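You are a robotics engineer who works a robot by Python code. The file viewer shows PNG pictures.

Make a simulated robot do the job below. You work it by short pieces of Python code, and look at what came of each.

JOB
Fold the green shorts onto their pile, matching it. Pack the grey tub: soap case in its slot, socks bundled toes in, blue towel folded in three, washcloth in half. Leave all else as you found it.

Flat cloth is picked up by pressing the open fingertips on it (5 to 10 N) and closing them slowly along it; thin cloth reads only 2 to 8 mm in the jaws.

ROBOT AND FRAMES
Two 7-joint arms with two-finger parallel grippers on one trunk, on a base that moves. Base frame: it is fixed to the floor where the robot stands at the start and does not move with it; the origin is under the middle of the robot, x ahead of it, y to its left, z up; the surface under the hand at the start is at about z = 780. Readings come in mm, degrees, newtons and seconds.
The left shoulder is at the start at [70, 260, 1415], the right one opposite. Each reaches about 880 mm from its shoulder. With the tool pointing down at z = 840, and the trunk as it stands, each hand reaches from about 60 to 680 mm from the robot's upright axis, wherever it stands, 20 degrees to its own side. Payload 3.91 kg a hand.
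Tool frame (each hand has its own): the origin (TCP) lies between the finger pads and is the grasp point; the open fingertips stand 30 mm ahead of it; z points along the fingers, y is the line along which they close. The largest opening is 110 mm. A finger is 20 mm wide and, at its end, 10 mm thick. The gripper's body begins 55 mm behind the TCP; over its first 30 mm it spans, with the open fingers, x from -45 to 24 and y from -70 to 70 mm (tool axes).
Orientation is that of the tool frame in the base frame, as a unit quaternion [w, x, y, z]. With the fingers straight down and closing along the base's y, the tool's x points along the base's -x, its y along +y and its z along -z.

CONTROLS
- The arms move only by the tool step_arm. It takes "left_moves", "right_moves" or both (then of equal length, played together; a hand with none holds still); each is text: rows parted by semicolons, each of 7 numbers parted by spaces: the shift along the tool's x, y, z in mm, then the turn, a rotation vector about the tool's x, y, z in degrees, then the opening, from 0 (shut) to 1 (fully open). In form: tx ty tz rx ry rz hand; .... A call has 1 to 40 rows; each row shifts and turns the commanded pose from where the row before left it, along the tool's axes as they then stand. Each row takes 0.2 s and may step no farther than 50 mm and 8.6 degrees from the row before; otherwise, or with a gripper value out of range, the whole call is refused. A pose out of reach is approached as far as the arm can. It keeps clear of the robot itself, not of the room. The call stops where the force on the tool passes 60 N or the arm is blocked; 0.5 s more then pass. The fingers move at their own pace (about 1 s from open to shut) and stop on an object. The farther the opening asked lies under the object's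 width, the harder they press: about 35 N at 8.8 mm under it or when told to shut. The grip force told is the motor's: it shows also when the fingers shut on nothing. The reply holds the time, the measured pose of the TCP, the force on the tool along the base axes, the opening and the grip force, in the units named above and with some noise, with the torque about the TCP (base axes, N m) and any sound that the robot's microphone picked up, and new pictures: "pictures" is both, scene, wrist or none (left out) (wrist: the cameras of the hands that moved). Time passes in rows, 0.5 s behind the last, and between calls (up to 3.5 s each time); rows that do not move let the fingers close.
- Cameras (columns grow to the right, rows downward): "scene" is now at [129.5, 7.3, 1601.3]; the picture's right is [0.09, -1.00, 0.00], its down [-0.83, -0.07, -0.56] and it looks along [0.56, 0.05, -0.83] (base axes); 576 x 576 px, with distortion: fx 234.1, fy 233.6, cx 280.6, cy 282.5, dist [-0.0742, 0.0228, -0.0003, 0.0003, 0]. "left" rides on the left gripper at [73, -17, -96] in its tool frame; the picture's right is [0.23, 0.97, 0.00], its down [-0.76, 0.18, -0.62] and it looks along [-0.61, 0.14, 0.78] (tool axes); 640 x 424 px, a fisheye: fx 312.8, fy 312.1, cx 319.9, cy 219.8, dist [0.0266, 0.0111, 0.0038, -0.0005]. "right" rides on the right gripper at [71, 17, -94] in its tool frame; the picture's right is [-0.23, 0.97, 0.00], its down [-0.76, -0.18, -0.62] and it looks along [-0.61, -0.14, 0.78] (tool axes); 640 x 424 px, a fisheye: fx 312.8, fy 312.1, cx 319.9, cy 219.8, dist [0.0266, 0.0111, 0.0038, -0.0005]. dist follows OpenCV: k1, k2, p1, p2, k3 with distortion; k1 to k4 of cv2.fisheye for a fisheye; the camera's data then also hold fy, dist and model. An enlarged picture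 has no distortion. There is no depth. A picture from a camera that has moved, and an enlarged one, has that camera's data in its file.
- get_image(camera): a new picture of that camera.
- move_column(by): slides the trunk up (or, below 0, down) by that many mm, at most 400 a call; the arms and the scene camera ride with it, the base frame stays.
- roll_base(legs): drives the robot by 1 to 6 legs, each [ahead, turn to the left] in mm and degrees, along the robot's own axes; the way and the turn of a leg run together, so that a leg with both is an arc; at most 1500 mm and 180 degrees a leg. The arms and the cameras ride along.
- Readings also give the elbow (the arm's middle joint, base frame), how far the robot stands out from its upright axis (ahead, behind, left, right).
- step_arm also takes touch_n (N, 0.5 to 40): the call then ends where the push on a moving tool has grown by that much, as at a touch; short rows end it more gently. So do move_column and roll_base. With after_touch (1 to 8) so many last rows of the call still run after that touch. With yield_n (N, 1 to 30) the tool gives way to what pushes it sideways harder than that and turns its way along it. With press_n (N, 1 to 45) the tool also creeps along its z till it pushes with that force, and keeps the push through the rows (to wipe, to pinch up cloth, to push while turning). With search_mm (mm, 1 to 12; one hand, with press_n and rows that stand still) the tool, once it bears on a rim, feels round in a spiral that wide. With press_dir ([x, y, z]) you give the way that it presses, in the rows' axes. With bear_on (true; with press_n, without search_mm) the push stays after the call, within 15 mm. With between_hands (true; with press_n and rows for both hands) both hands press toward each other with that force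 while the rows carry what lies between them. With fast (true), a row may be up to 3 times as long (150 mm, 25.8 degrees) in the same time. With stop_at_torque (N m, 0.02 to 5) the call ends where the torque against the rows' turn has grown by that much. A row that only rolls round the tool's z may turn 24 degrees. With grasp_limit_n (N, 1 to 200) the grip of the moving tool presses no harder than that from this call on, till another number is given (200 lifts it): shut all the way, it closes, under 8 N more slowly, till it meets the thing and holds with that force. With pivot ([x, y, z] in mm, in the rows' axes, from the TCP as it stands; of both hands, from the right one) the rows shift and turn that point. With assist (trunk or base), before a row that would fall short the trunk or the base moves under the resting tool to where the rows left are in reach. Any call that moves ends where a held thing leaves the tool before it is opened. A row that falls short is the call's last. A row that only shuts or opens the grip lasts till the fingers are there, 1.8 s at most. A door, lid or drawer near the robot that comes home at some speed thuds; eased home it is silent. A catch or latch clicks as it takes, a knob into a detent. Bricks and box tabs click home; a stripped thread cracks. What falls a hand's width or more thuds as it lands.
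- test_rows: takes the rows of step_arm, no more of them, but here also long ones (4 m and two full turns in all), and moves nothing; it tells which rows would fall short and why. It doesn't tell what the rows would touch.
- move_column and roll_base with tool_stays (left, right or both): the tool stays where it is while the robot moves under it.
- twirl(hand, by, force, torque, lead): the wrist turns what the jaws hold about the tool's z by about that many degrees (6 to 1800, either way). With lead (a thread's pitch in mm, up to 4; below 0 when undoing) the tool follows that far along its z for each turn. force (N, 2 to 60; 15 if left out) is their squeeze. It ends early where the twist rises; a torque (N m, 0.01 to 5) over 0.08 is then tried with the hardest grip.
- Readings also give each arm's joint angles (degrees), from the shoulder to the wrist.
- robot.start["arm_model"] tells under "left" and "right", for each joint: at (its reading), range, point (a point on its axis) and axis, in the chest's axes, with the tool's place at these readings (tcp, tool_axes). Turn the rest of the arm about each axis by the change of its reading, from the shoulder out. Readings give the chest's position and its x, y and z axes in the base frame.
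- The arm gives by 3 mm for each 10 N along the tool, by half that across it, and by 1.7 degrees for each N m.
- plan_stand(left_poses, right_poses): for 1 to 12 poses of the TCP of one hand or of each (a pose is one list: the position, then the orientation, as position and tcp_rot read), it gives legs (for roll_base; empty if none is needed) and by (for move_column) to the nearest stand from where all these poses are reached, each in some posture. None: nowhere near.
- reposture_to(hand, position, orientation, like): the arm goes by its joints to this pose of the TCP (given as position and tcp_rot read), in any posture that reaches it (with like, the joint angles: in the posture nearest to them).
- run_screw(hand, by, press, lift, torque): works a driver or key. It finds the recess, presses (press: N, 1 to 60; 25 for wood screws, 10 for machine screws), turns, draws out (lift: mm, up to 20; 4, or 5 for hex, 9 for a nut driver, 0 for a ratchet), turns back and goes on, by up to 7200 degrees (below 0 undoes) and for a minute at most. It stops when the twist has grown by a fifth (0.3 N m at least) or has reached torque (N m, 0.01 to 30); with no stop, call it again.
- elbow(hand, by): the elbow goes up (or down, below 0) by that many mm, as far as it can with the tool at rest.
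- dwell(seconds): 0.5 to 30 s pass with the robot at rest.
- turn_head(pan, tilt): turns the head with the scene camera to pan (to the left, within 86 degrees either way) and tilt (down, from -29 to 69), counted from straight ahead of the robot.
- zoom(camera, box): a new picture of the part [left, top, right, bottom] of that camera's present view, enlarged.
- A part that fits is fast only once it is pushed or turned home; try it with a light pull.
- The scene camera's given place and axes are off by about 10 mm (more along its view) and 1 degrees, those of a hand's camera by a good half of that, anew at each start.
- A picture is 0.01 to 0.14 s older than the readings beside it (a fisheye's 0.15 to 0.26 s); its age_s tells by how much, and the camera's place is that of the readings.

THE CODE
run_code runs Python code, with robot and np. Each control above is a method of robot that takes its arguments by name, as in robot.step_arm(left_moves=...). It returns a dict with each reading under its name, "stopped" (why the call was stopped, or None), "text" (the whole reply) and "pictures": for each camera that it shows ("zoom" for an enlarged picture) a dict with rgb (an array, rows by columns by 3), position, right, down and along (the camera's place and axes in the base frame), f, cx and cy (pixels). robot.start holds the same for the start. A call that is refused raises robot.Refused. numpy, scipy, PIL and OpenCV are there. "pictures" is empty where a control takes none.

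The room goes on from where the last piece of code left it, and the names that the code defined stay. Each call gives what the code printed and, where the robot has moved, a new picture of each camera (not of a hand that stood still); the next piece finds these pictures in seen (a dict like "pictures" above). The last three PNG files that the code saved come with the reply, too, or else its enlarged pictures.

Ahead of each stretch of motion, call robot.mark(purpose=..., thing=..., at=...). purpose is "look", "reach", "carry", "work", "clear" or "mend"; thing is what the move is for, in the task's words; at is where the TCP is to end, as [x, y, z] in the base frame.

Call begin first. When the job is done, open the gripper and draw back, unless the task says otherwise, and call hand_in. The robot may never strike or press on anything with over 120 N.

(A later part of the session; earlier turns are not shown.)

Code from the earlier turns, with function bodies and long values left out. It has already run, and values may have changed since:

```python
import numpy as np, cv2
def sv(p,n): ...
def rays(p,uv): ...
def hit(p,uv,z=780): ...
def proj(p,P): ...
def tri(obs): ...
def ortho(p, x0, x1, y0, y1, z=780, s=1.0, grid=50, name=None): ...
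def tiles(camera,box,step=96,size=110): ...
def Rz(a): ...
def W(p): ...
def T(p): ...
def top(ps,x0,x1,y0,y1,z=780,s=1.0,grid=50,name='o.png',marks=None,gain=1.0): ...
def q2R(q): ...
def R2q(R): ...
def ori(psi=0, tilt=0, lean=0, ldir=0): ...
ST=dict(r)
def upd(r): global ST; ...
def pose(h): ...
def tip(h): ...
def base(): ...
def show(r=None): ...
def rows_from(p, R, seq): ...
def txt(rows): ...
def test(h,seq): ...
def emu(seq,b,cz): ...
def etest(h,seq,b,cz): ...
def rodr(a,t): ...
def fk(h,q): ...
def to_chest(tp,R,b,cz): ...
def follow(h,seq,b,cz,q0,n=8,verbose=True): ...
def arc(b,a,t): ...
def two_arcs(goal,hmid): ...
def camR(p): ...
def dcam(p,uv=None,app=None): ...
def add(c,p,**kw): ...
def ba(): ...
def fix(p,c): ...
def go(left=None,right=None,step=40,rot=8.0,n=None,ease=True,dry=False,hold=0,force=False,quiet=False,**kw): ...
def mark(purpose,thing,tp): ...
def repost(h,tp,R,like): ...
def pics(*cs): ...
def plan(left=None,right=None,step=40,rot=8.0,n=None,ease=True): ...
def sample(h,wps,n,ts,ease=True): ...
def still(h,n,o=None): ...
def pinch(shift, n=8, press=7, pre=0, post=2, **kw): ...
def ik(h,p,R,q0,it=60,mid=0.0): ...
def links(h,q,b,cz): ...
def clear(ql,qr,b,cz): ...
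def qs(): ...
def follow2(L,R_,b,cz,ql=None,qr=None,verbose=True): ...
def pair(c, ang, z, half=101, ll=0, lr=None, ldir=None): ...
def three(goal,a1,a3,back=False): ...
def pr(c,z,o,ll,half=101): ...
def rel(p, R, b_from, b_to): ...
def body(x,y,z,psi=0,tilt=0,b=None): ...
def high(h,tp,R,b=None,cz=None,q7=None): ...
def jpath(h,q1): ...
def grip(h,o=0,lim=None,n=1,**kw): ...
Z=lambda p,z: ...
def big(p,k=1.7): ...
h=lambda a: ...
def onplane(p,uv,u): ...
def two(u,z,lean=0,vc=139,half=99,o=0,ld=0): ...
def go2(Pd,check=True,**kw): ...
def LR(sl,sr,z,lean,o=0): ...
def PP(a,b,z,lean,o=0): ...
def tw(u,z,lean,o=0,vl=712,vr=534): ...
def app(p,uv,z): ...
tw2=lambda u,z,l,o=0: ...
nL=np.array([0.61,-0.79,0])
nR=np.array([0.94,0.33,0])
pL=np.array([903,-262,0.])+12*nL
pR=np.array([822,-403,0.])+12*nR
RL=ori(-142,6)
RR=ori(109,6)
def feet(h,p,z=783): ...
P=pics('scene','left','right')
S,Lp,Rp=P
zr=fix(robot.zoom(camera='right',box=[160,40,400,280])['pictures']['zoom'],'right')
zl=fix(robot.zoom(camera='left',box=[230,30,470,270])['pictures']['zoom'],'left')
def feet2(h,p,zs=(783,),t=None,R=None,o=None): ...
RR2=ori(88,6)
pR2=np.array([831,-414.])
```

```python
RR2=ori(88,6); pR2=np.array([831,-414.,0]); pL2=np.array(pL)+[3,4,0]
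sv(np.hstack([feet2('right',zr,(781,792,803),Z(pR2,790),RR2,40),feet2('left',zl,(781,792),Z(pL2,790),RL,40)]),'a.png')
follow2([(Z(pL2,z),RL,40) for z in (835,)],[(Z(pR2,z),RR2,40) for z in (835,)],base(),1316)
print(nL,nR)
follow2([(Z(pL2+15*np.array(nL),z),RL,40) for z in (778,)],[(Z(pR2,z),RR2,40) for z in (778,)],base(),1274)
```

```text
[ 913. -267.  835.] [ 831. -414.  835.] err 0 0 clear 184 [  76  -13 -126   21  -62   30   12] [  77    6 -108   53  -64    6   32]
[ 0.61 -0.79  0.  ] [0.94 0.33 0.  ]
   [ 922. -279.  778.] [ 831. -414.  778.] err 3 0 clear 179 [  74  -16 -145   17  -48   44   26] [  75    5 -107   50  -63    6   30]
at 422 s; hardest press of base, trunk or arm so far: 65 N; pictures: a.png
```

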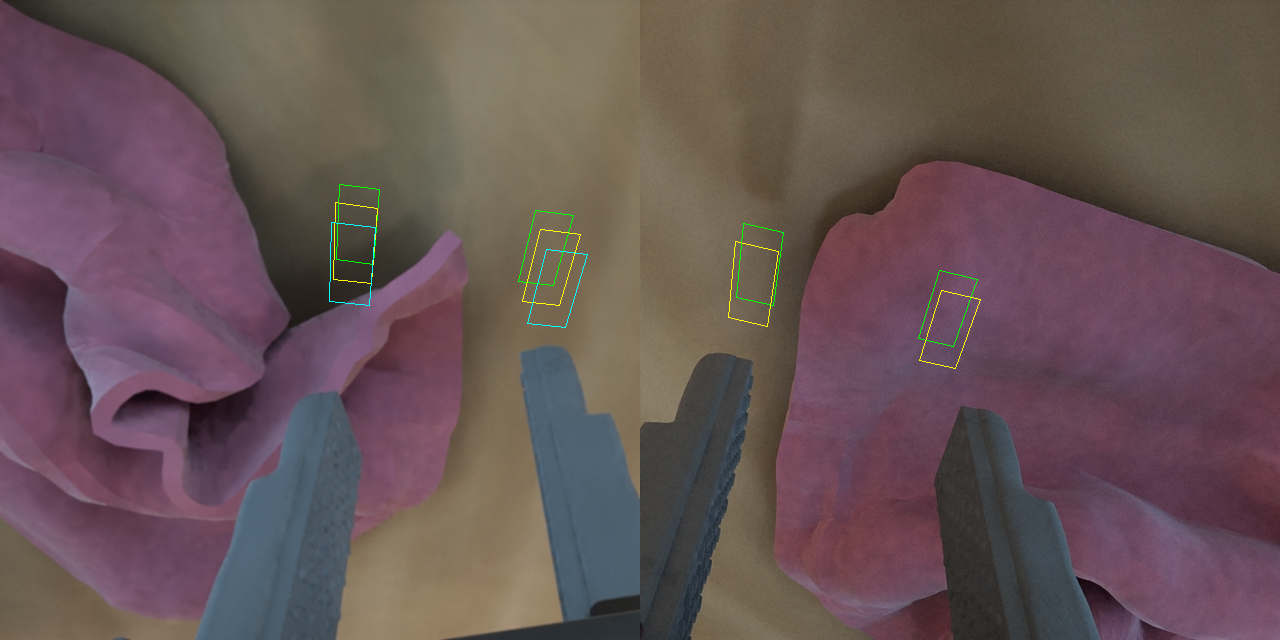

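```python
pR2=np.array([833,-411.,0]); RL2=ori(-142,3)
follow2([(Z(pL2+15*nL,778),RL2,40)],[(Z(pR2,778),RR2,46)],base(),1272)
mark('reach','washcloth',Z(pL2,782))
go(left=[(Z(pL2,834),RL2,40)],right=[(Z(pR2,834),RR2,46)],quiet=True)
r=upd(robot.move_column(by=-44)); show(r)
a,b=pics('left','right')
sv(np.vstack([feet2('left',a,(781,)),feet2('right',b,(781,))]),'a.png')
```

```text
[ 922. -279.  778.] [ 833. -411.  778.] err 2 0 clear 166 [  75  -17 -145   20  -49   41   27] [  75    4 -107   49  -63    6   30]
left tip [ 913.2 -267.7  790.2] z [-0.04 -0.04 -1.  ] face -142 open 41.7 gf 0.0 F [-0.1 -0.3  0.4] elb [ 765.  -97. 1180.] q [78, -10, -126, 33, -59, 23, 20]
right tip [ 833.2 -411.1  791.5] z [ 0.    0.11 -0.99] face 88 open 45.4 gf 0.1 F [-0.5  0.1  0. ] elb [ 633. -511. 1198.] q [81, 4, -119, 56, -56, 13, 40]
base [ 301.3 -117.9  -19.4] chest z 1272.6 t 424.1
  > hardest press of base, trunk or arm so far: 65 N
  > stops so far: 4
at 424 s; hardest press of base, trunk or arm so far: 65 N; pictures: scene, right, left, a.png
```

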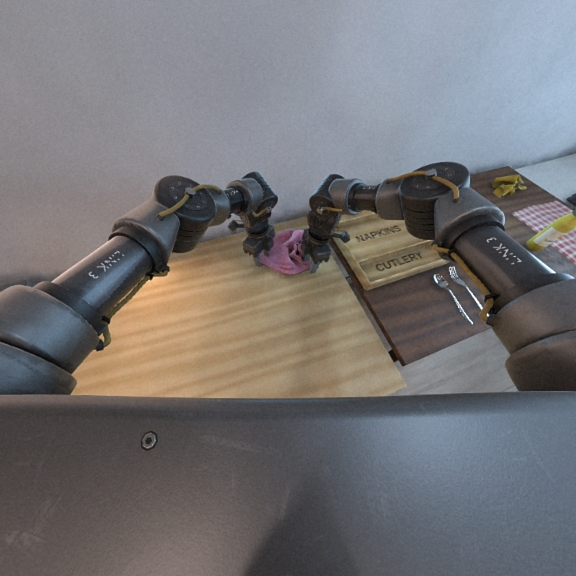

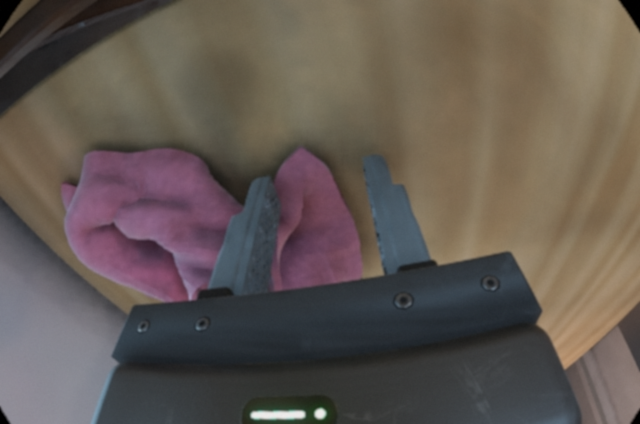

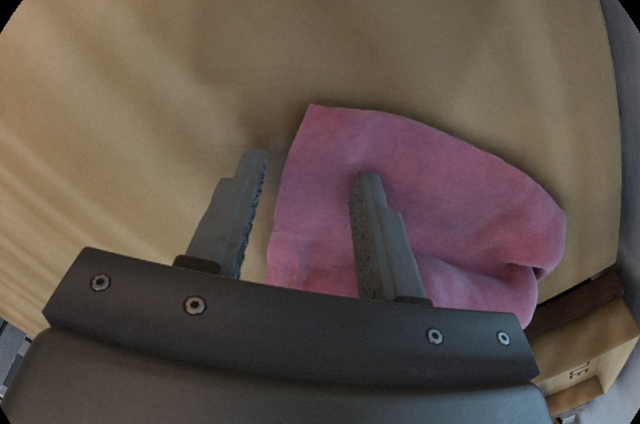

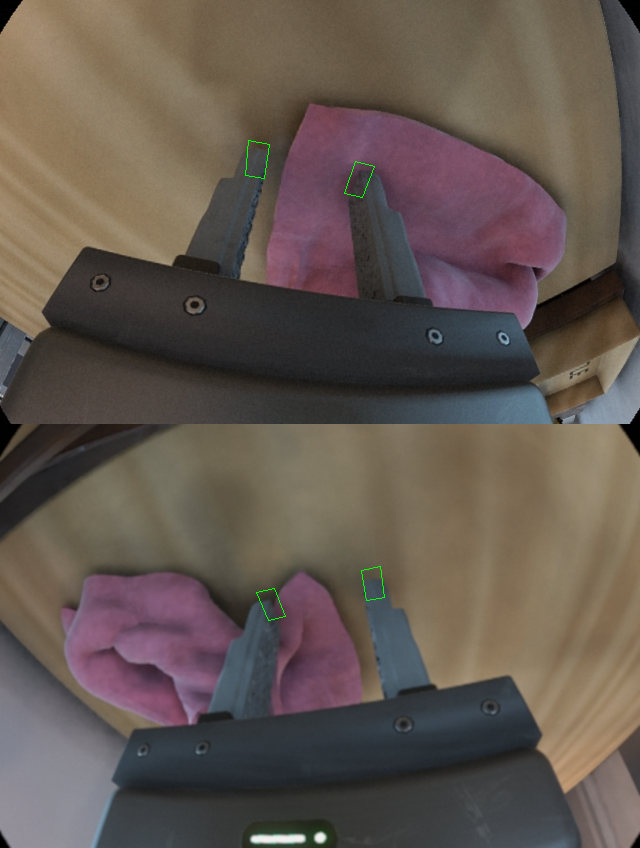

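```python
zr=fix(robot.zoom(camera='right',box=[200,100,420,320])['pictures']['zoom'],'right')
zl=fix(robot.zoom(camera='left',box=[200,70,420,290])['pictures']['zoom'],'left')
sv(np.hstack([feet2('left',zl,(781,)),feet2('right',zr,(781,))]),'a.png')
print(T(hit(a,(310,103),788)), T(hit(b,(302,148),790)))
```

```text
[[ 937.88470901 -239.66340588  788.        ]] [[ 837.02970708 -432.4719651   790.        ]]
at 424 s; hardest press of base, trunk or arm so far: 65 N; pictures: a.png
```

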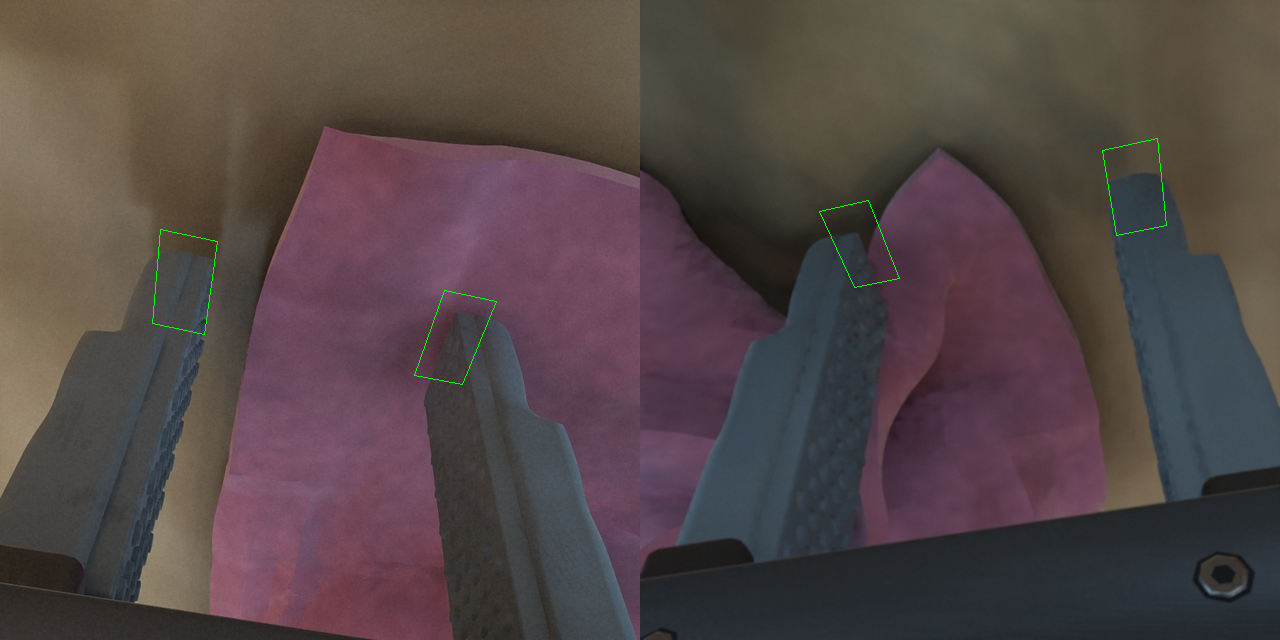

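```python
r=pinch({'left':14*nL,'right':np.array([4,0,0.])},pre=5,press=6)
a,b=pics('left','right')
```

```text
left tip [ 921.2 -277.9  783. ] z [-0.04 -0.04 -1.  ] face -142 open 5.4 gf 8.3 F [-1.   1.5  6. ] elb [ 733. -127. 1156.] q [75, -17, -142, 19, -52, 39, 24]
right tip [ 837.1 -409.4  782.7] z [ 0.    0.11 -0.99] face 88 open 3.6 gf 32.4 F [ 0.8 -0.3  5.4] elb [ 634. -501. 1189.] q [80, 3, -120, 52, -56, 14, 38]
base [ 301.3 -117.9  -19.4] chest z 1272.7 t 427.3
  > left joints allow a turn about the tool's z of: [200.0, -150.0]
  > right joints allow a turn about the tool's z of: [320.0, -230.0]
  > hardest press of base, trunk or arm so far: 65 N
  > stops so far: 4
at 427 s; hardest press of base, trunk or arm so far: 65 N; pictures: scene, right, left
```

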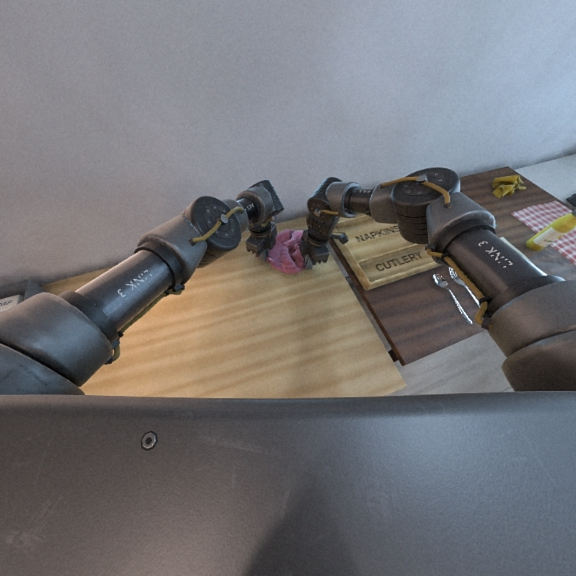

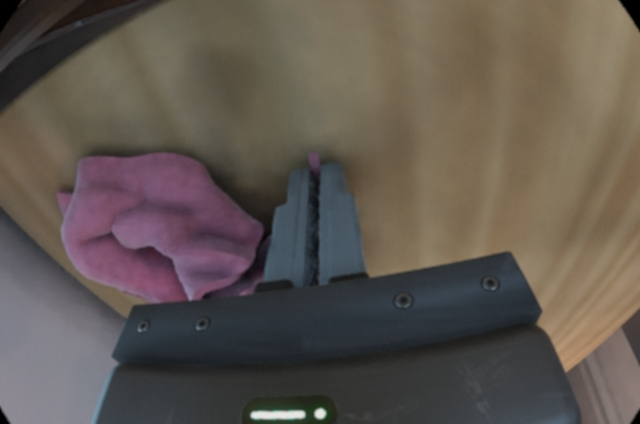

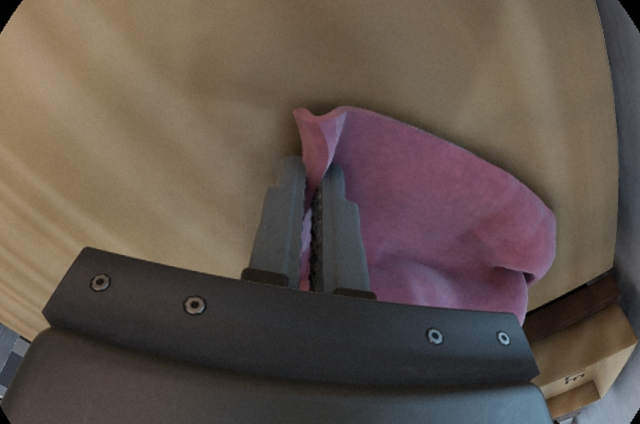

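```python
B0=base().copy(); HD=B0[2]
def loc(x,y,z): return Rz(HD)@np.array([x,y,0.])+np.array([B0[0],B0[1],z])
def unloc(p): return Rz(-HD)@(np.array(p,float)-[B0[0],B0[1],0])
def wc(x,z,lean=0,yl=85,yr=-85,o=0,dx=0,dz=0,tl=0,tr=0):
    return (loc(x,yl,z),ori(HD-90,tl,lean,HD),o),(loc(x+dx,yr,z+dz),ori(HD+90,tr,lean,HD),o)
print(unloc(tip('left')),unloc(tip('right')))
for cz in (1340,1380):
    print(cz)
    Pd=[wc(590,980,10,70,-90),wc(500,1075,15),wc(500,1075,15,100,-100),wc(430,1030,10,100,-100),wc(520,920,10,100,-100),wc(450,800,10,100,-100)]
    follow2([p[0] for p in Pd],[p[1] for p in Pd],base(),cz)
```

```text
[637.86721949  54.98240293 783.04080122] [602.15115431 -96.96268404 782.67514465]
1340
   [ 881. -248.  980.] [ 828. -399.  980.] err 0 0 clear 160 [  92    7 -109   80  -69   -5   74] [  92    9 -109   83  -69   -5   74]
   [ 801. -204. 1075.] [ 745. -364. 1075.] err 0 0 clear 167 [ 108   11 -111  115  -70   -5  102] [ 108   11 -111  115  -70   -5  102]
   [ 806. -190. 1075.] [ 740. -378. 1075.] err 0 0 clear 197 [ 108   13 -111  116  -70   -6  101] [ 108   13 -111  116  -70   -6  101]
   [ 740. -166. 1030.] [ 674. -355. 1030.] err 0 0 clear 191 [ 103   11 -112  125  -71   -9  112] [ 103   11 -112  125  -71   -9  112]
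   [ 825. -196.  920.] [ 759. -385.  920.] err 0 0 clear 200 [  85   13 -110   96  -68  -17   83] [  85   13 -110   96  -68  -17   83]
   [ 759. -173.  800.] [ 693. -362.  800.] err 0 0 clear 200 [  67   14 -109   94  -65  -34   78] [  67   14 -109   94  -65  -34   78]
1380
   [ 881. -248.  980.] [ 828. -399.  980.] err 0 0 clear 160 [  87    6 -108   77  -68   -8   71] [  87    9 -109   79  -67   -9   70]
   [ 801. -204. 1075.] [ 745. -364. 1075.] err 0 0 clear 164 [ 102   11 -111  113  -71  -11  101] [ 102   10 -111  113  -71  -11  101]
   [ 806. -190. 1075.] [ 740. -378. 1075.] err 0 0 clear 195 [ 102   13 -111  114  -71  -11  100] [ 102   13 -111  114  -71  -11  100]
   [ 740. -166. 1030.] [ 674. -355. 1030.] err 0 0 clear 187 [  96   11 -112  122  -72  -15  109] [  96   11 -112  122  -72  -15  109]
   [ 825. -196.  920.] [ 759. -385.  920.] err 0 0 clear 200 [  79   13 -109   91  -67  -21   78] [  79   13 -109   91  -67  -21   78]
   [ 759. -173.  800.] [ 693. -362.  800.] err 0 0 clear 200 [  61   13 -108   87  -60  -36   70] [  61   13 -108   87  -60  -36   70]
at 427 s; hardest press of base, trunk or arm so far: 65 N; pictures: none, as the robot has not moved
```

```python
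mark('work','washcloth',loc(520,0,1060))
r=upd(robot.move_column(by=80))
r=go2([wc(590,980,8,72,-90),wc(520,1060,12,88,-88)],check=False)
S,a,b=pics('scene','left','right')
z=fix(robot.zoom(camera='scene',box=[190,130,390,330])['pictures']['zoom'],'scene'); sv(z,'a.png')
```

```text
left tip [ 820.3 -207.4 1060.8] z [ 0.19 -0.07 -0.98] face -109 open 5.4 gf 8.1 F [ 0.  -0.3  0.3] elb [ 820.   25. 1431.] q [104, 11, -110, 108, -70, -4, 95]
right tip [ 761.7 -373.6 1060.7] z [ 0.2  -0.07 -0.98] face 71 open 2.8 gf 29.5 F [ 0.1 -0.  -0.7] elb [ 613. -554. 1431.] q [104, 12, -110, 108, -70, -4, 94]
base [ 301.3 -117.9  -19.4] chest z 1351.6 t 431.4
  > left joints allow a turn about the tool's z of: [270.0, -80.0]
  > right joints allow a turn about the tool's z of: [80.0, -270.0]
  > hardest press of base, trunk or arm so far: 65 N
  > stops so far: 4
at 432 s; hardest press of base, trunk or arm so far: 65 N; pictures: scene, right, left, a.png
```

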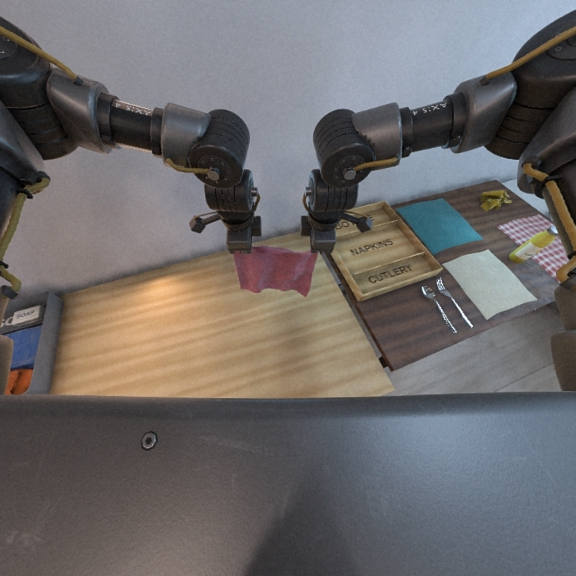

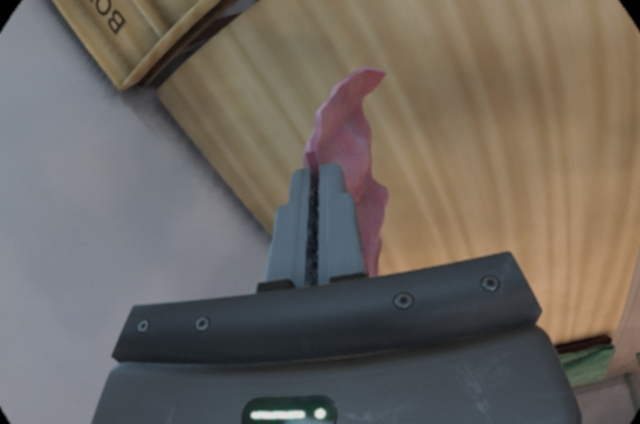

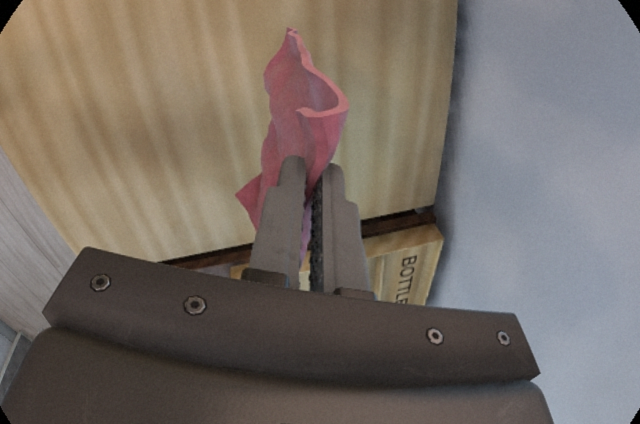

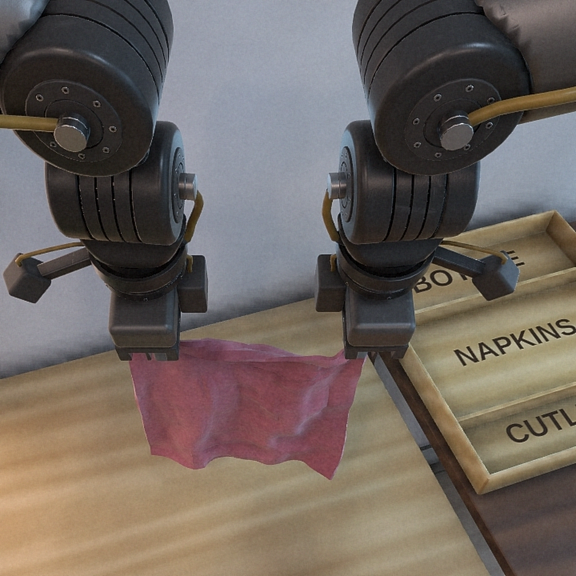

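```python
z=fix(robot.zoom(camera='scene',box=[225,215,335,325])['pictures']['zoom'],'scene')
zl=fix(robot.zoom(camera='left',box=[190,10,420,240])['pictures']['zoom'],'left')
zr=fix(robot.zoom(camera='right',box=[220,50,450,280])['pictures']['zoom'],'right')
sv(big(z,1.8),'a.png'); sv(np.hstack([zl['rgb'],zr['rgb']]),'b.png')
```

```text
at 435 s; hardest press of base, trunk or arm so far: 65 N; pictures: a.png, b.png
```

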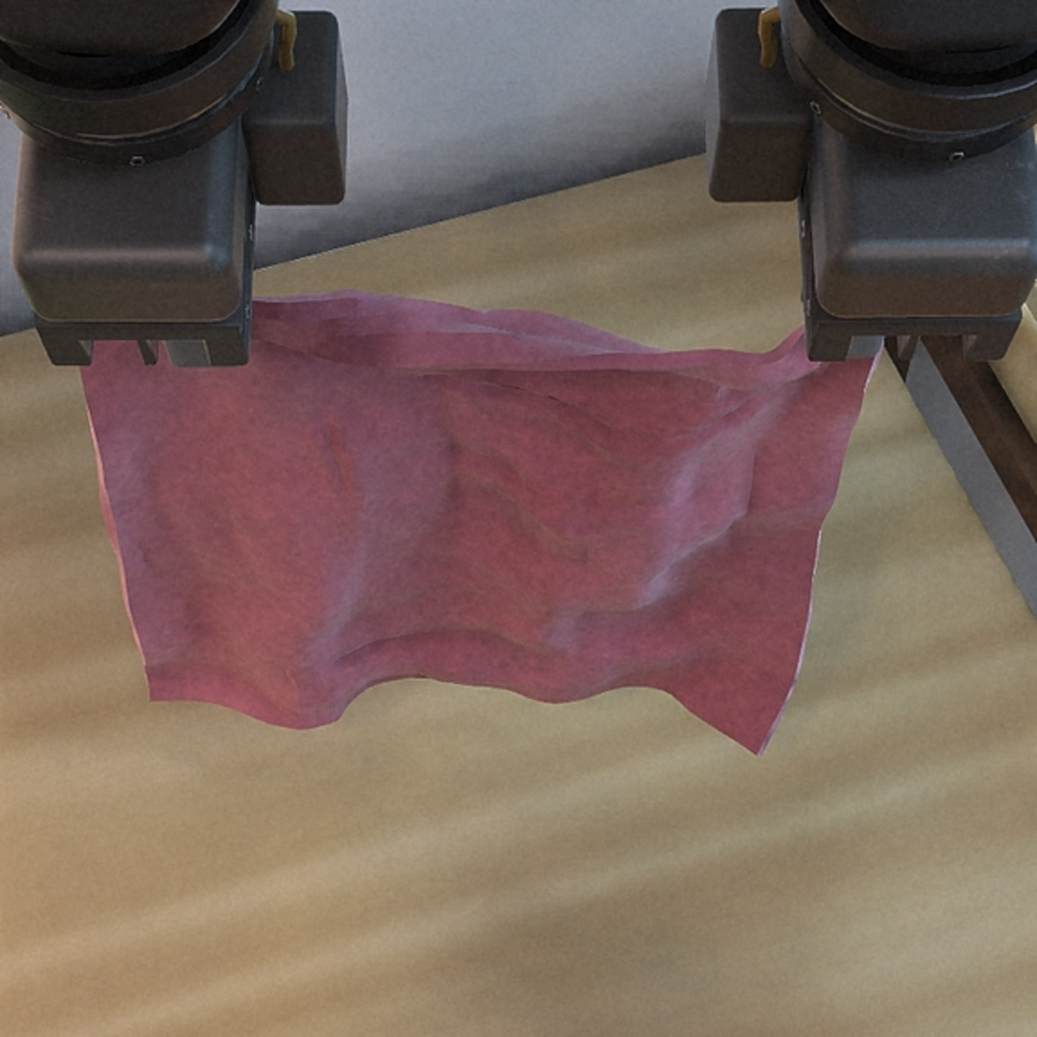

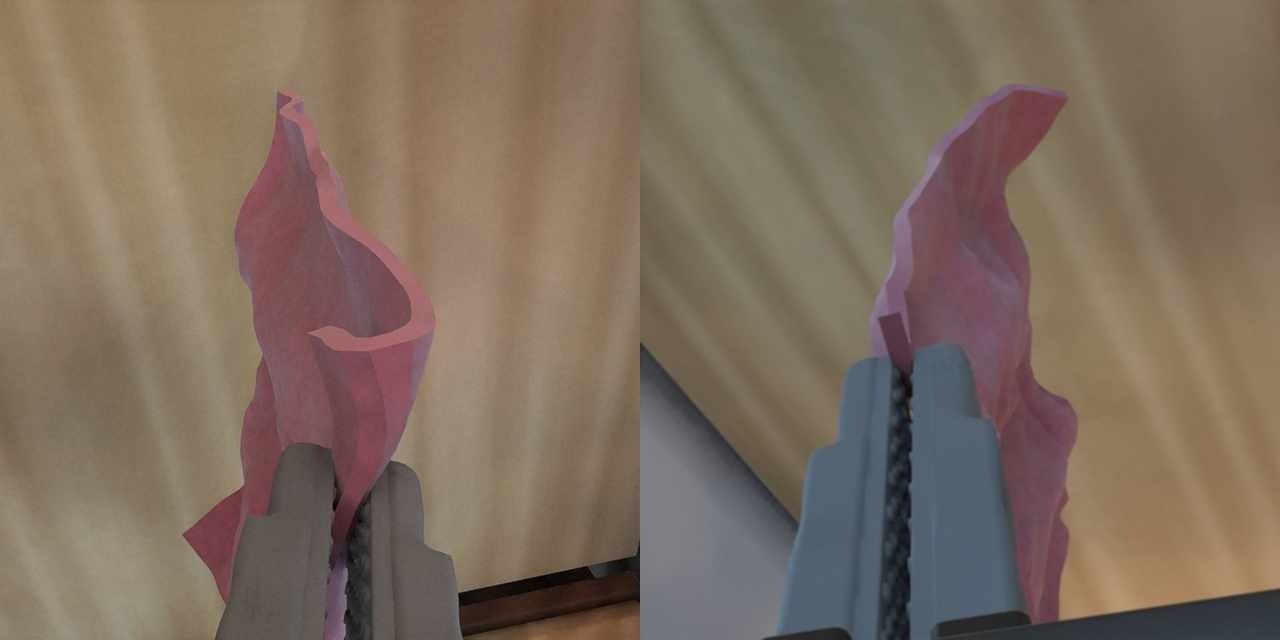

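```python
k=1.8
BL=tri([(z,(149/k,700/k)),(zl,(279,92))]); BR=tri([(z,(762/k,754/k)),(zr,(1067-640,96)),(zl,(183,535))])
for X in (BL,BR): print(unloc(T(X[0])),X[1])
print(np.linalg.norm(BL[0]-BR[0]))
print(unloc(tip('left')),unloc(tip('right')))
# top-left corner: on the plane x=const of the left tip
def hitx(p,uv,x):
    d=rays(p,uv)[0]; o=np.array(p['position']); o2=unloc(T(o)); d2=unloc(T(o+d))-o2
    return o2+d2*(x-o2[0])/d2[0]
for uv in [(82,368),(120,550),(880,350),(822,530),(345,292),(660,350)]: print(uv,hitx(z,(uv[0]/k,uv[1]/k),525).round())
```

```text
[522.97134037 135.07060062 840.9       ] [0.4, 0.4]
[501.28354673 -85.66274441 836.3       ] [1.8, 1.3, 0.7]
221.84393162761972
[ 519.16743132   88.01416039 1060.84192252] [ 519.13385447  -88.27615976 1060.66785329]
(82, 368) [ 525.  126. 1032.]
(120, 550) [525. 130. 937.]
(880, 350) [ 525. -104. 1037.]
(822, 530) [525. -98. 945.]
(345, 292) [ 525.   48. 1064.]
(660, 350) [ 525.  -41. 1038.]
at 435 s; hardest press of base, trunk or arm so far: 65 N; pictures: none, as the robot has not moved
```

```python
def wf(x,z,lean,o=0,dx=0,dz=0,yc=25,half=92): return wc(x,z,lean,yc+half,yc-half,o,dx,dz)
Pd=[wf(455,1035,12,dz=6),wf(462,1008,12,dz=6),wf(500,965,12,dz=6),wf(630,852,14,dx=6,dz=3)]
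follow2([p[0] for p in Pd],[p[1] for p in Pd],base(),ST['chest position'][2])
mark('work','washcloth',loc(630,25,852))
r=go2(Pd,check=False,step=26)
S,a,b=pics('scene','left','right')
z=fix(robot.zoom(camera='scene',box=[205,200,355,350])['pictures']['zoom'],'scene'); sv(big(z,1.7),'a.png')
```

```text
[ 769. -159. 1035.] [ 708. -332. 1041.] err 0 0 clear 176 [ 101   15 -112  123  -71  -12  106] [ 103    7 -112  118  -70   -9  109]
   [ 776. -161. 1008.] [ 715. -335. 1014.] err 0 0 clear 175 [  97   15 -112  119  -72  -15  103] [  98    7 -112  115  -71  -12  106]
   [ 812. -174.  965.] [ 751. -347.  971.] err 0 0 clear 182 [  90   16 -111  107  -70  -18   90] [  91    8 -111  103  -70  -16   94]
   [ 934. -217.  852.] [ 879. -392.  855.] err 0 0 clear 184 [  74    8 -108   61  -57  -16   53] [  74    0 -108   53  -58  -13   53]
left tip [ 934.7 -216.9  852.7] z [ 0.23 -0.07 -0.97] face -110 open 5.4 gf 8.9 F [-0.  -0.5  0.5] elb [ 809.   -9. 1272.] q [80, 6, -122, 64, -49, -8, 62]
right tip [ 878.6 -392.8  855.4] z [ 0.23 -0.08 -0.97] face 71 open 2.8 gf 29.9 F [ 0.2  0.1 -0.4] elb [ 643. -470. 1269.] q [79, -2, -124, 56, -50, -4, 64]
base [ 301.3 -117.9  -19.4] chest z 1355.9 t 439.0
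  > left joints allow a turn about the tool's z of: [250.0, -290.0]
  > right joints allow a turn about the tool's z of: [270.0, -250.0]
  > hardest press of base, trunk or arm so far: 65 N
  > stops so far: 4
at 439 s; hardest press of base, trunk or arm so far: 65 N; pictures: scene, right, left, a.png
```

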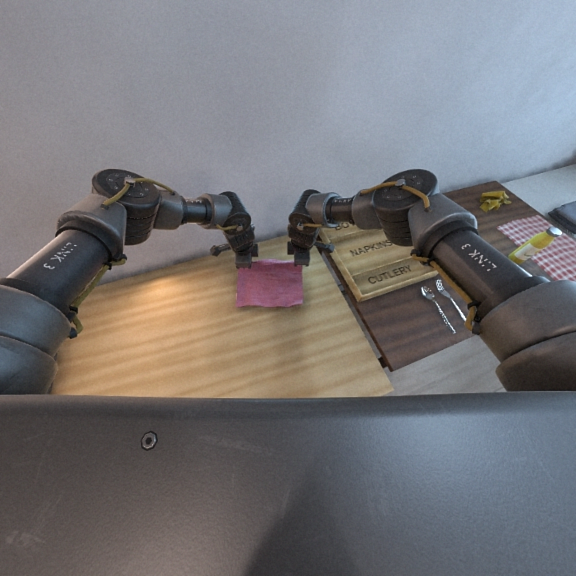

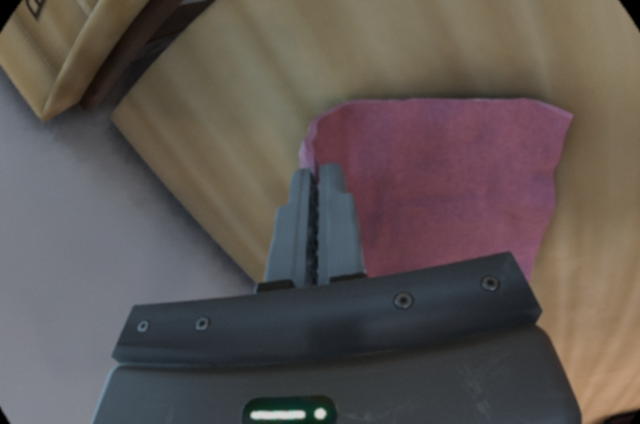

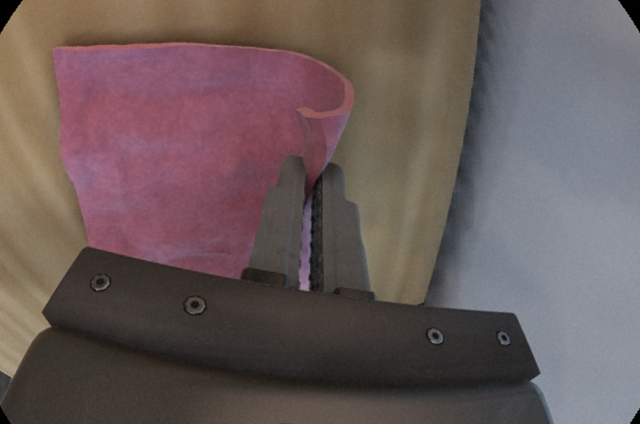

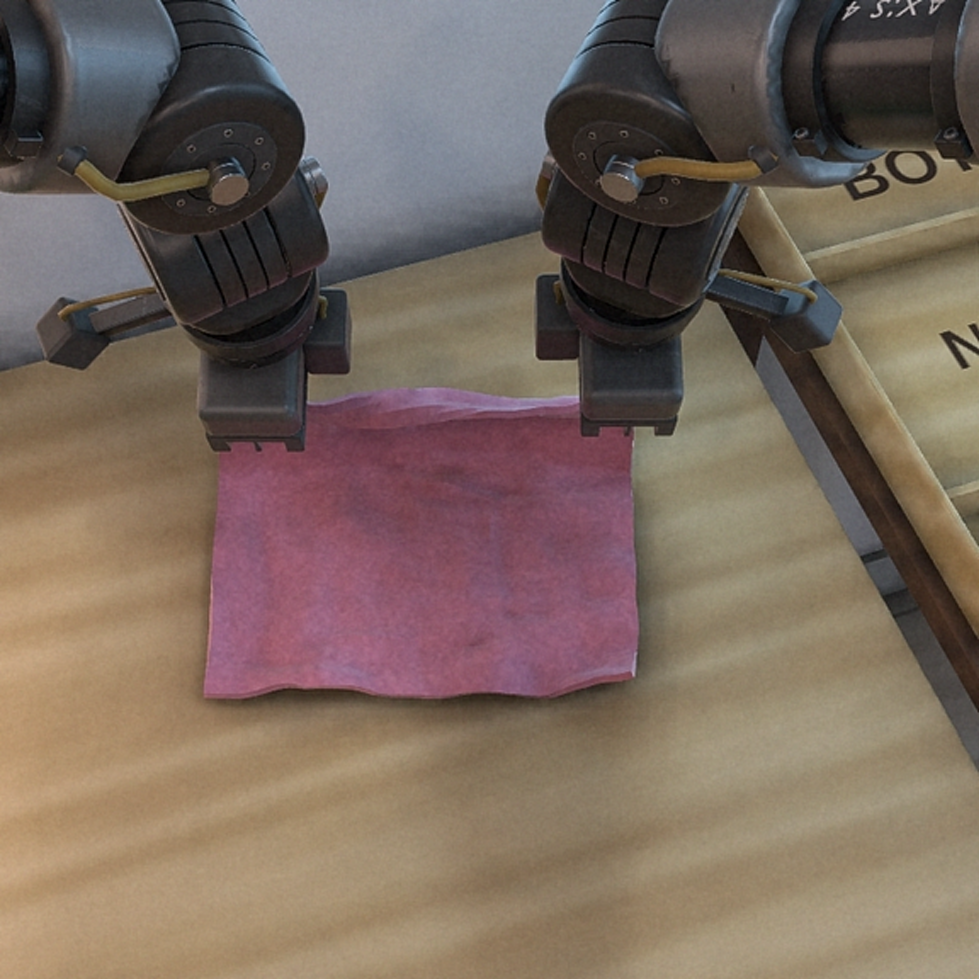

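```python
def lh(p,uv,zz): return unloc(T(hit(p,uv,zz)[0])).round(1)
print('L',[lh(a,uv,784) for uv in [(54,47),(120,44),(190,42),(250,46),(62,150),(88,245)]])
print('R',[lh(b,uv,784) for uv in [(573,115),(530,98),(450,97),(370,99),(556,200),(533,270)]])
k=1.7
print('S',[lh(z,(u/k,v/k),784) for u,v in [(204,695),(300,686),(420,695),(540,696),(635,676),(212,560),(637,560)]])
X=tri([(b,(573,115)),(z,(635/k,676/k))]); print(unloc(T(X[0])),X[1])
X=tri([(a,(54,47)),(z,(204/k,695/k))]); print(unloc(T(X[0])),X[1])
print(unloc(tip('left')),unloc(tip('right')))
zl=fix(robot.zoom(camera='left',box=[230,40,420,230])['pictures']['zoom'],'left')
zr=fix(robot.zoom(camera='right',box=[230,70,420,260])['pictures']['zoom'],'right')
sv(np.hstack([zl['rgb'],zr['rgb']]),'b.png')
```

```text
L [array([482.7, 159.5, 784. ]), array([525.2, 160.1, 784. ]), array([566.2, 162.5, 784. ]), array([600.3, 163.2, 784. ]), array([477.5,  91.1, 784. ]), array([477.1,   2.9, 784. ])]
R [array([479.9, -68.2, 784. ]), array([512.5, -79.6, 784. ]), array([565.3, -81.5, 784. ]), array([616.6, -84.4, 784. ]), array([479.4,   1.6, 784. ]), array([480.7,  83. , 784. ])]
S [array([486.7, 158.4, 784. ]), array([491.6, 105.8, 784. ]), array([485.4,  39.3, 784. ]), array([484.1, -26.8, 784. ]), array([495.7, -79.9, 784. ]), array([573.1, 161.4, 784. ]), array([570.5, -85.6, 784. ])]
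[488.32995696 -76.60876671 800.8       ] [1.7, 1.7]
[484.87542925 158.89562016 787.        ] [1.2, 1.2]
[630.3227087  117.04892082 852.6775614 ] [635.77578117 -67.56812382 855.38195163]
at 439 s; hardest press of base, trunk or arm so far: 65 N; pictures: b.png
```

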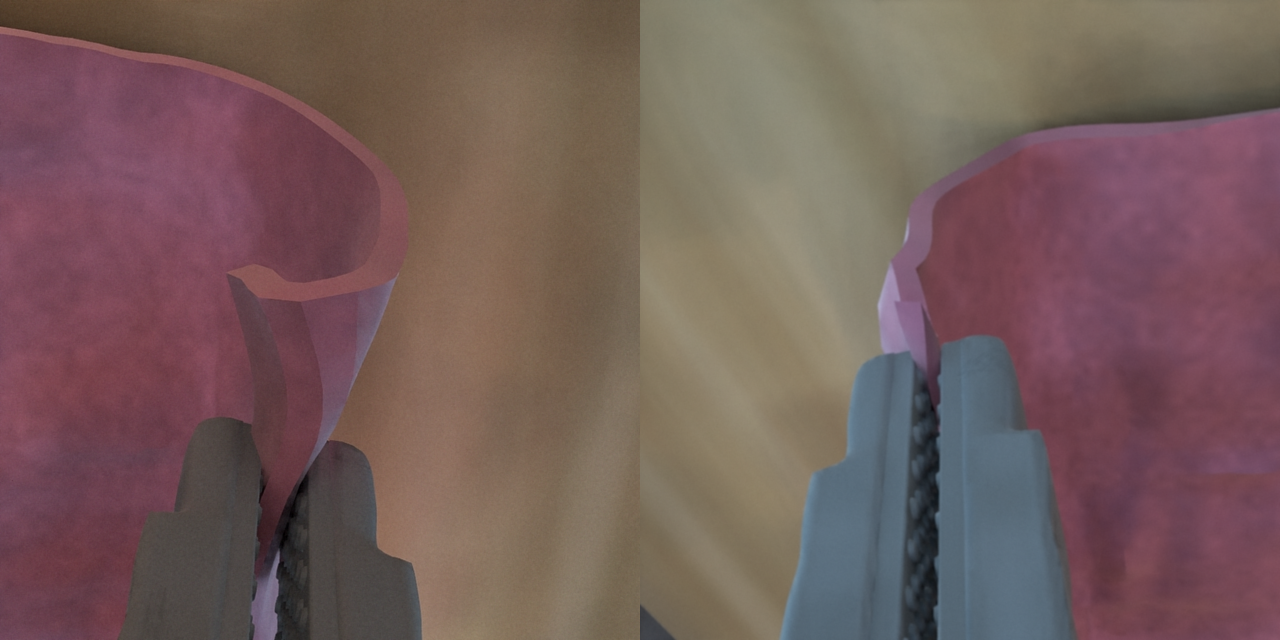

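```python
Pd=[wf(595,860,16,dx=0,dz=8),wf(548,832,18,dx=-10,dz=6),wf(517,797,20,dx=-14,dz=2)]
follow2([p[0] for p in Pd],[p[1] for p in Pd],base(),ST['chest position'][2])
mark('work','washcloth',loc(517,25,797))
r=go2(Pd,check=False,step=20)
S,a,b=pics('scene','left','right')
z=fix(robot.zoom(camera='scene',box=[205,220,355,370])['pictures']['zoom'],'scene'); sv(big(z,1.7),'a.png')
zl=fix(robot.zoom(camera='left',box=[200,20,500,320])['pictures']['zoom'],'left')
zr=fix(robot.zoom(camera='right',box=[130,20,430,320])['pictures']['zoom'],'right')
sv(np.hstack([zl['rgb'],zr['rgb']]),'b.png')
```

```text
[ 901. -205.  860.] [ 840. -379.  868.] err 0 0 clear 184 [  74   13 -107   75  -58  -24   60] [  75    6 -107   70  -60  -22   63]
   [ 857. -190.  832.] [ 787. -360.  838.] err 0 0 clear 184 [  69   15 -107   84  -57  -34   64] [  70    8 -107   81  -61  -34   70]
   [ 828. -179.  797.] [ 754. -348.  799.] err 0 0 clear 184 [  63   16 -107   86  -53  -42   62] [  63    9 -107   83  -58  -43   69]
left tip [ 827.6 -180.3  796.4] z [ 0.33 -0.12 -0.94] face -109 open 5.4 gf 8.5 F [ 0.4 -0.4  0.6] elb [ 807.   33. 1223.] q [72, 11, -124, 88, -46, -36, 74]
right tip [ 754.  -347.5  798.3] z [ 0.32 -0.11 -0.94] face 71 open 2.8 gf 29.3 F [-0.  -0.2 -0.1] elb [ 619. -504. 1223.] q [73, 4, -125, 86, -50, -34, 81]
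base [ 301.3 -117.9  -19.4] chest z 1352.9 t 441.6
  > left joints allow a turn about the tool's z of: [260.0, -280.0]
  > right joints allow a turn about the tool's z of: [280.0, -260.0]
  > hardest press of base, trunk or arm so far: 65 N
  > stops so far: 4
at 442 s; hardest press of base, trunk or arm so far: 65 N; pictures: scene, right, left, a.png, b.png
```

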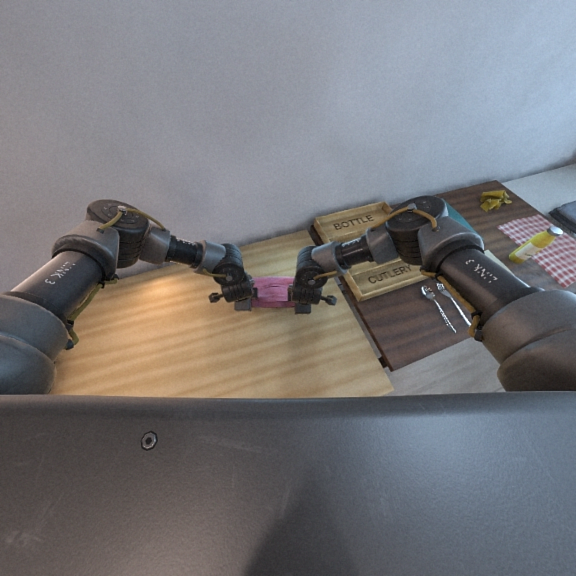

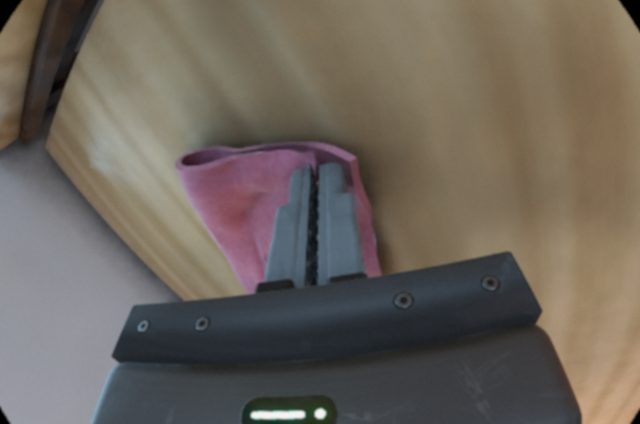

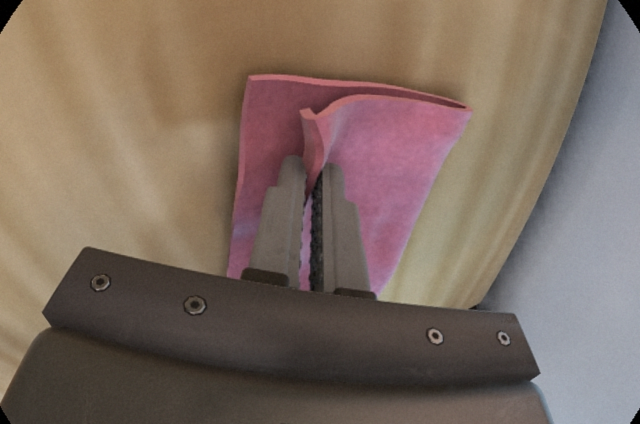

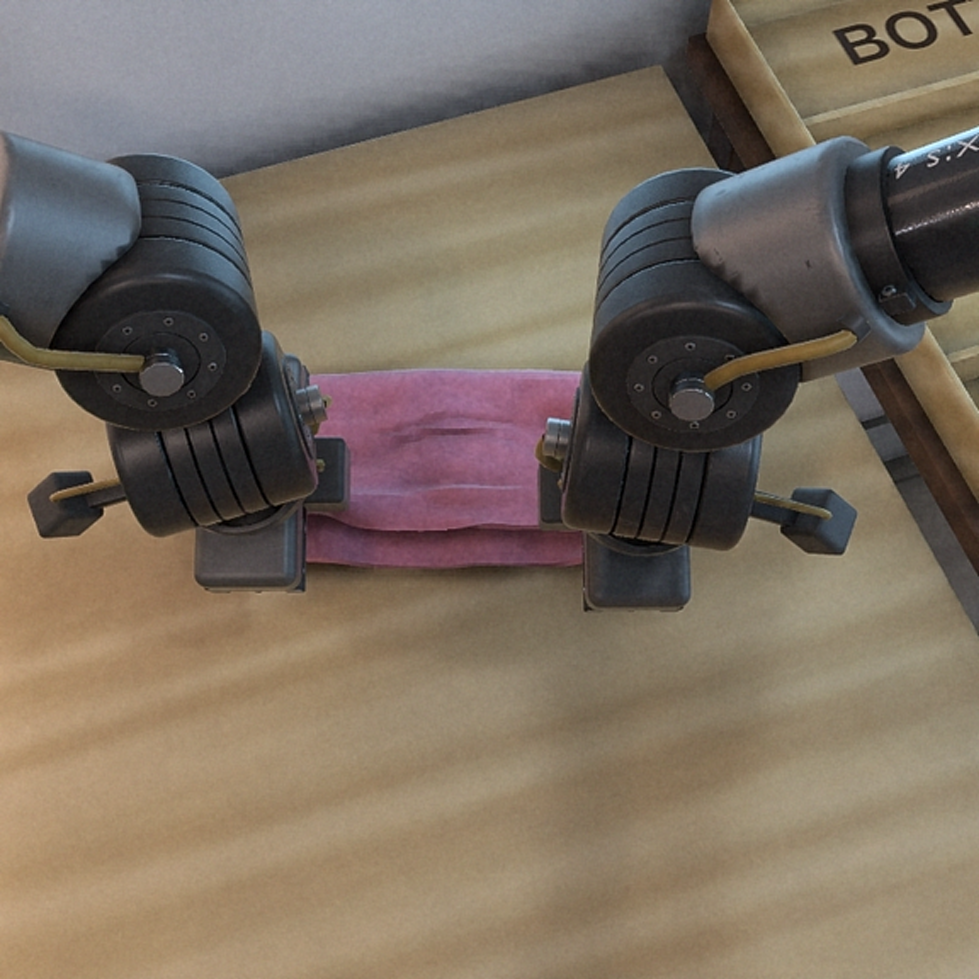

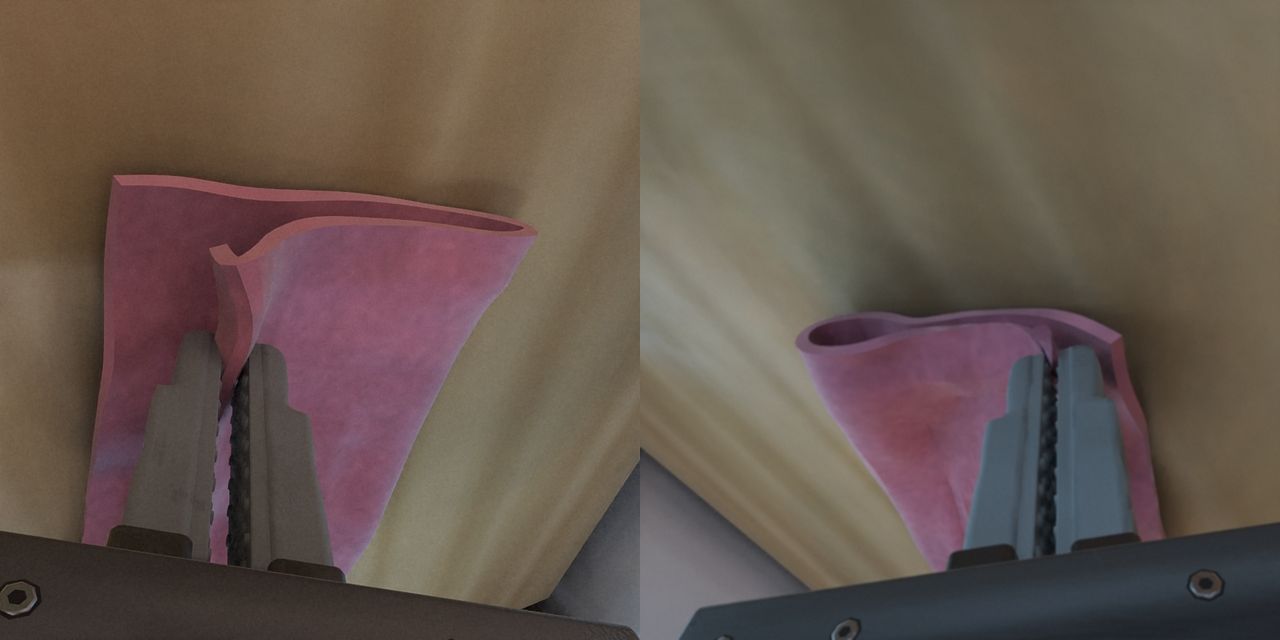

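```python
k=1.7
print('L low corner',lh(zl,(114,178),785),'fold',lh(zl,(536,234),786),lh(zl,(430,400),788),lh(zl,(350,570),788),'top side',lh(zl,(350,218),792))
print('R low corner',lh(zr,(1120-640,335),790),'fold',lh(zr,(797-640,342),788),lh(zr,(860-640,455),790),lh(zr,(935-640,570),790),'top side',lh(zr,(980-640,322),792),'low side',lh(zr,(980-640,311),783))
print('S fold',[lh(z,(u/k,v/k),790) for u,v in [(320,373),(440,369),(575,371)]])
print('S top',[lh(z,(u/k,v/k),797) for u,v in [(320,516),(360,528),(440,530),(540,526)]])
print('S low',[lh(z,(u/k,v/k),783) for u,v in [(320,563),(440,570),(575,566)]])
```

```text
L low corner [486.1 158.4 785. ] fold [613.4 161.2 786. ] [605.   99.7 788. ] [613.2  -4.3 788. ] top side [542.7 159.4 792. ]
R low corner [485.6 -75.6 790. ] fold [614.8 -76.5 788. ] [615.9 -19.8 790. ] [613.3  64.3 790. ] top side [528.2 -83.  792. ] low side [533.1 -82.2 783. ]
S fold [array([604.6,  99.2, 790. ]), array([606.6,  28.7, 790. ]), array([604.3, -50.7, 790. ])]
S top [array([506.7,  93.7, 797. ]), array([499.1,  71.5, 797. ]), array([497.4,  27.7, 797. ]), array([499.3, -27. , 797. ])]
S low [array([484.9,  94. , 783. ]), array([480.,  28., 783.]), array([481.6, -46.2, 783. ])]
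at 442 s; hardest press of base, trunk or arm so far: 65 N; pictures: none, as the robot has not moved
```

```python
def w2(xl,xr,z,lean,o,yl=117,yr=-67,dz=0): return wc(xl,z,lean,yl,yr,o,xr-xl,dz)
r=go2([w2(500,486,796,20,0,dz=2)],check=False,step=10,quiet=True)
S,a,b=pics('scene','left','right')
z=fix(robot.zoom(camera='scene',box=[205,220,355,370])['pictures']['zoom'],'scene'); sv(big(z,1.7),'a.png')
zl=fix(robot.zoom(camera='left',box=[200,20,500,320])['pictures']['zoom'],'left')
zr=fix(robot.zoom(camera='right',box=[130,20,430,320])['pictures']['zoom'],'right')
sv(np.hstack([zl['rgb'],zr['rgb']]),'b.png')
```

```text
at 443 s; hardest press of base, trunk or arm so far: 65 N; pictures: scene, right, left, a.png, b.png
```

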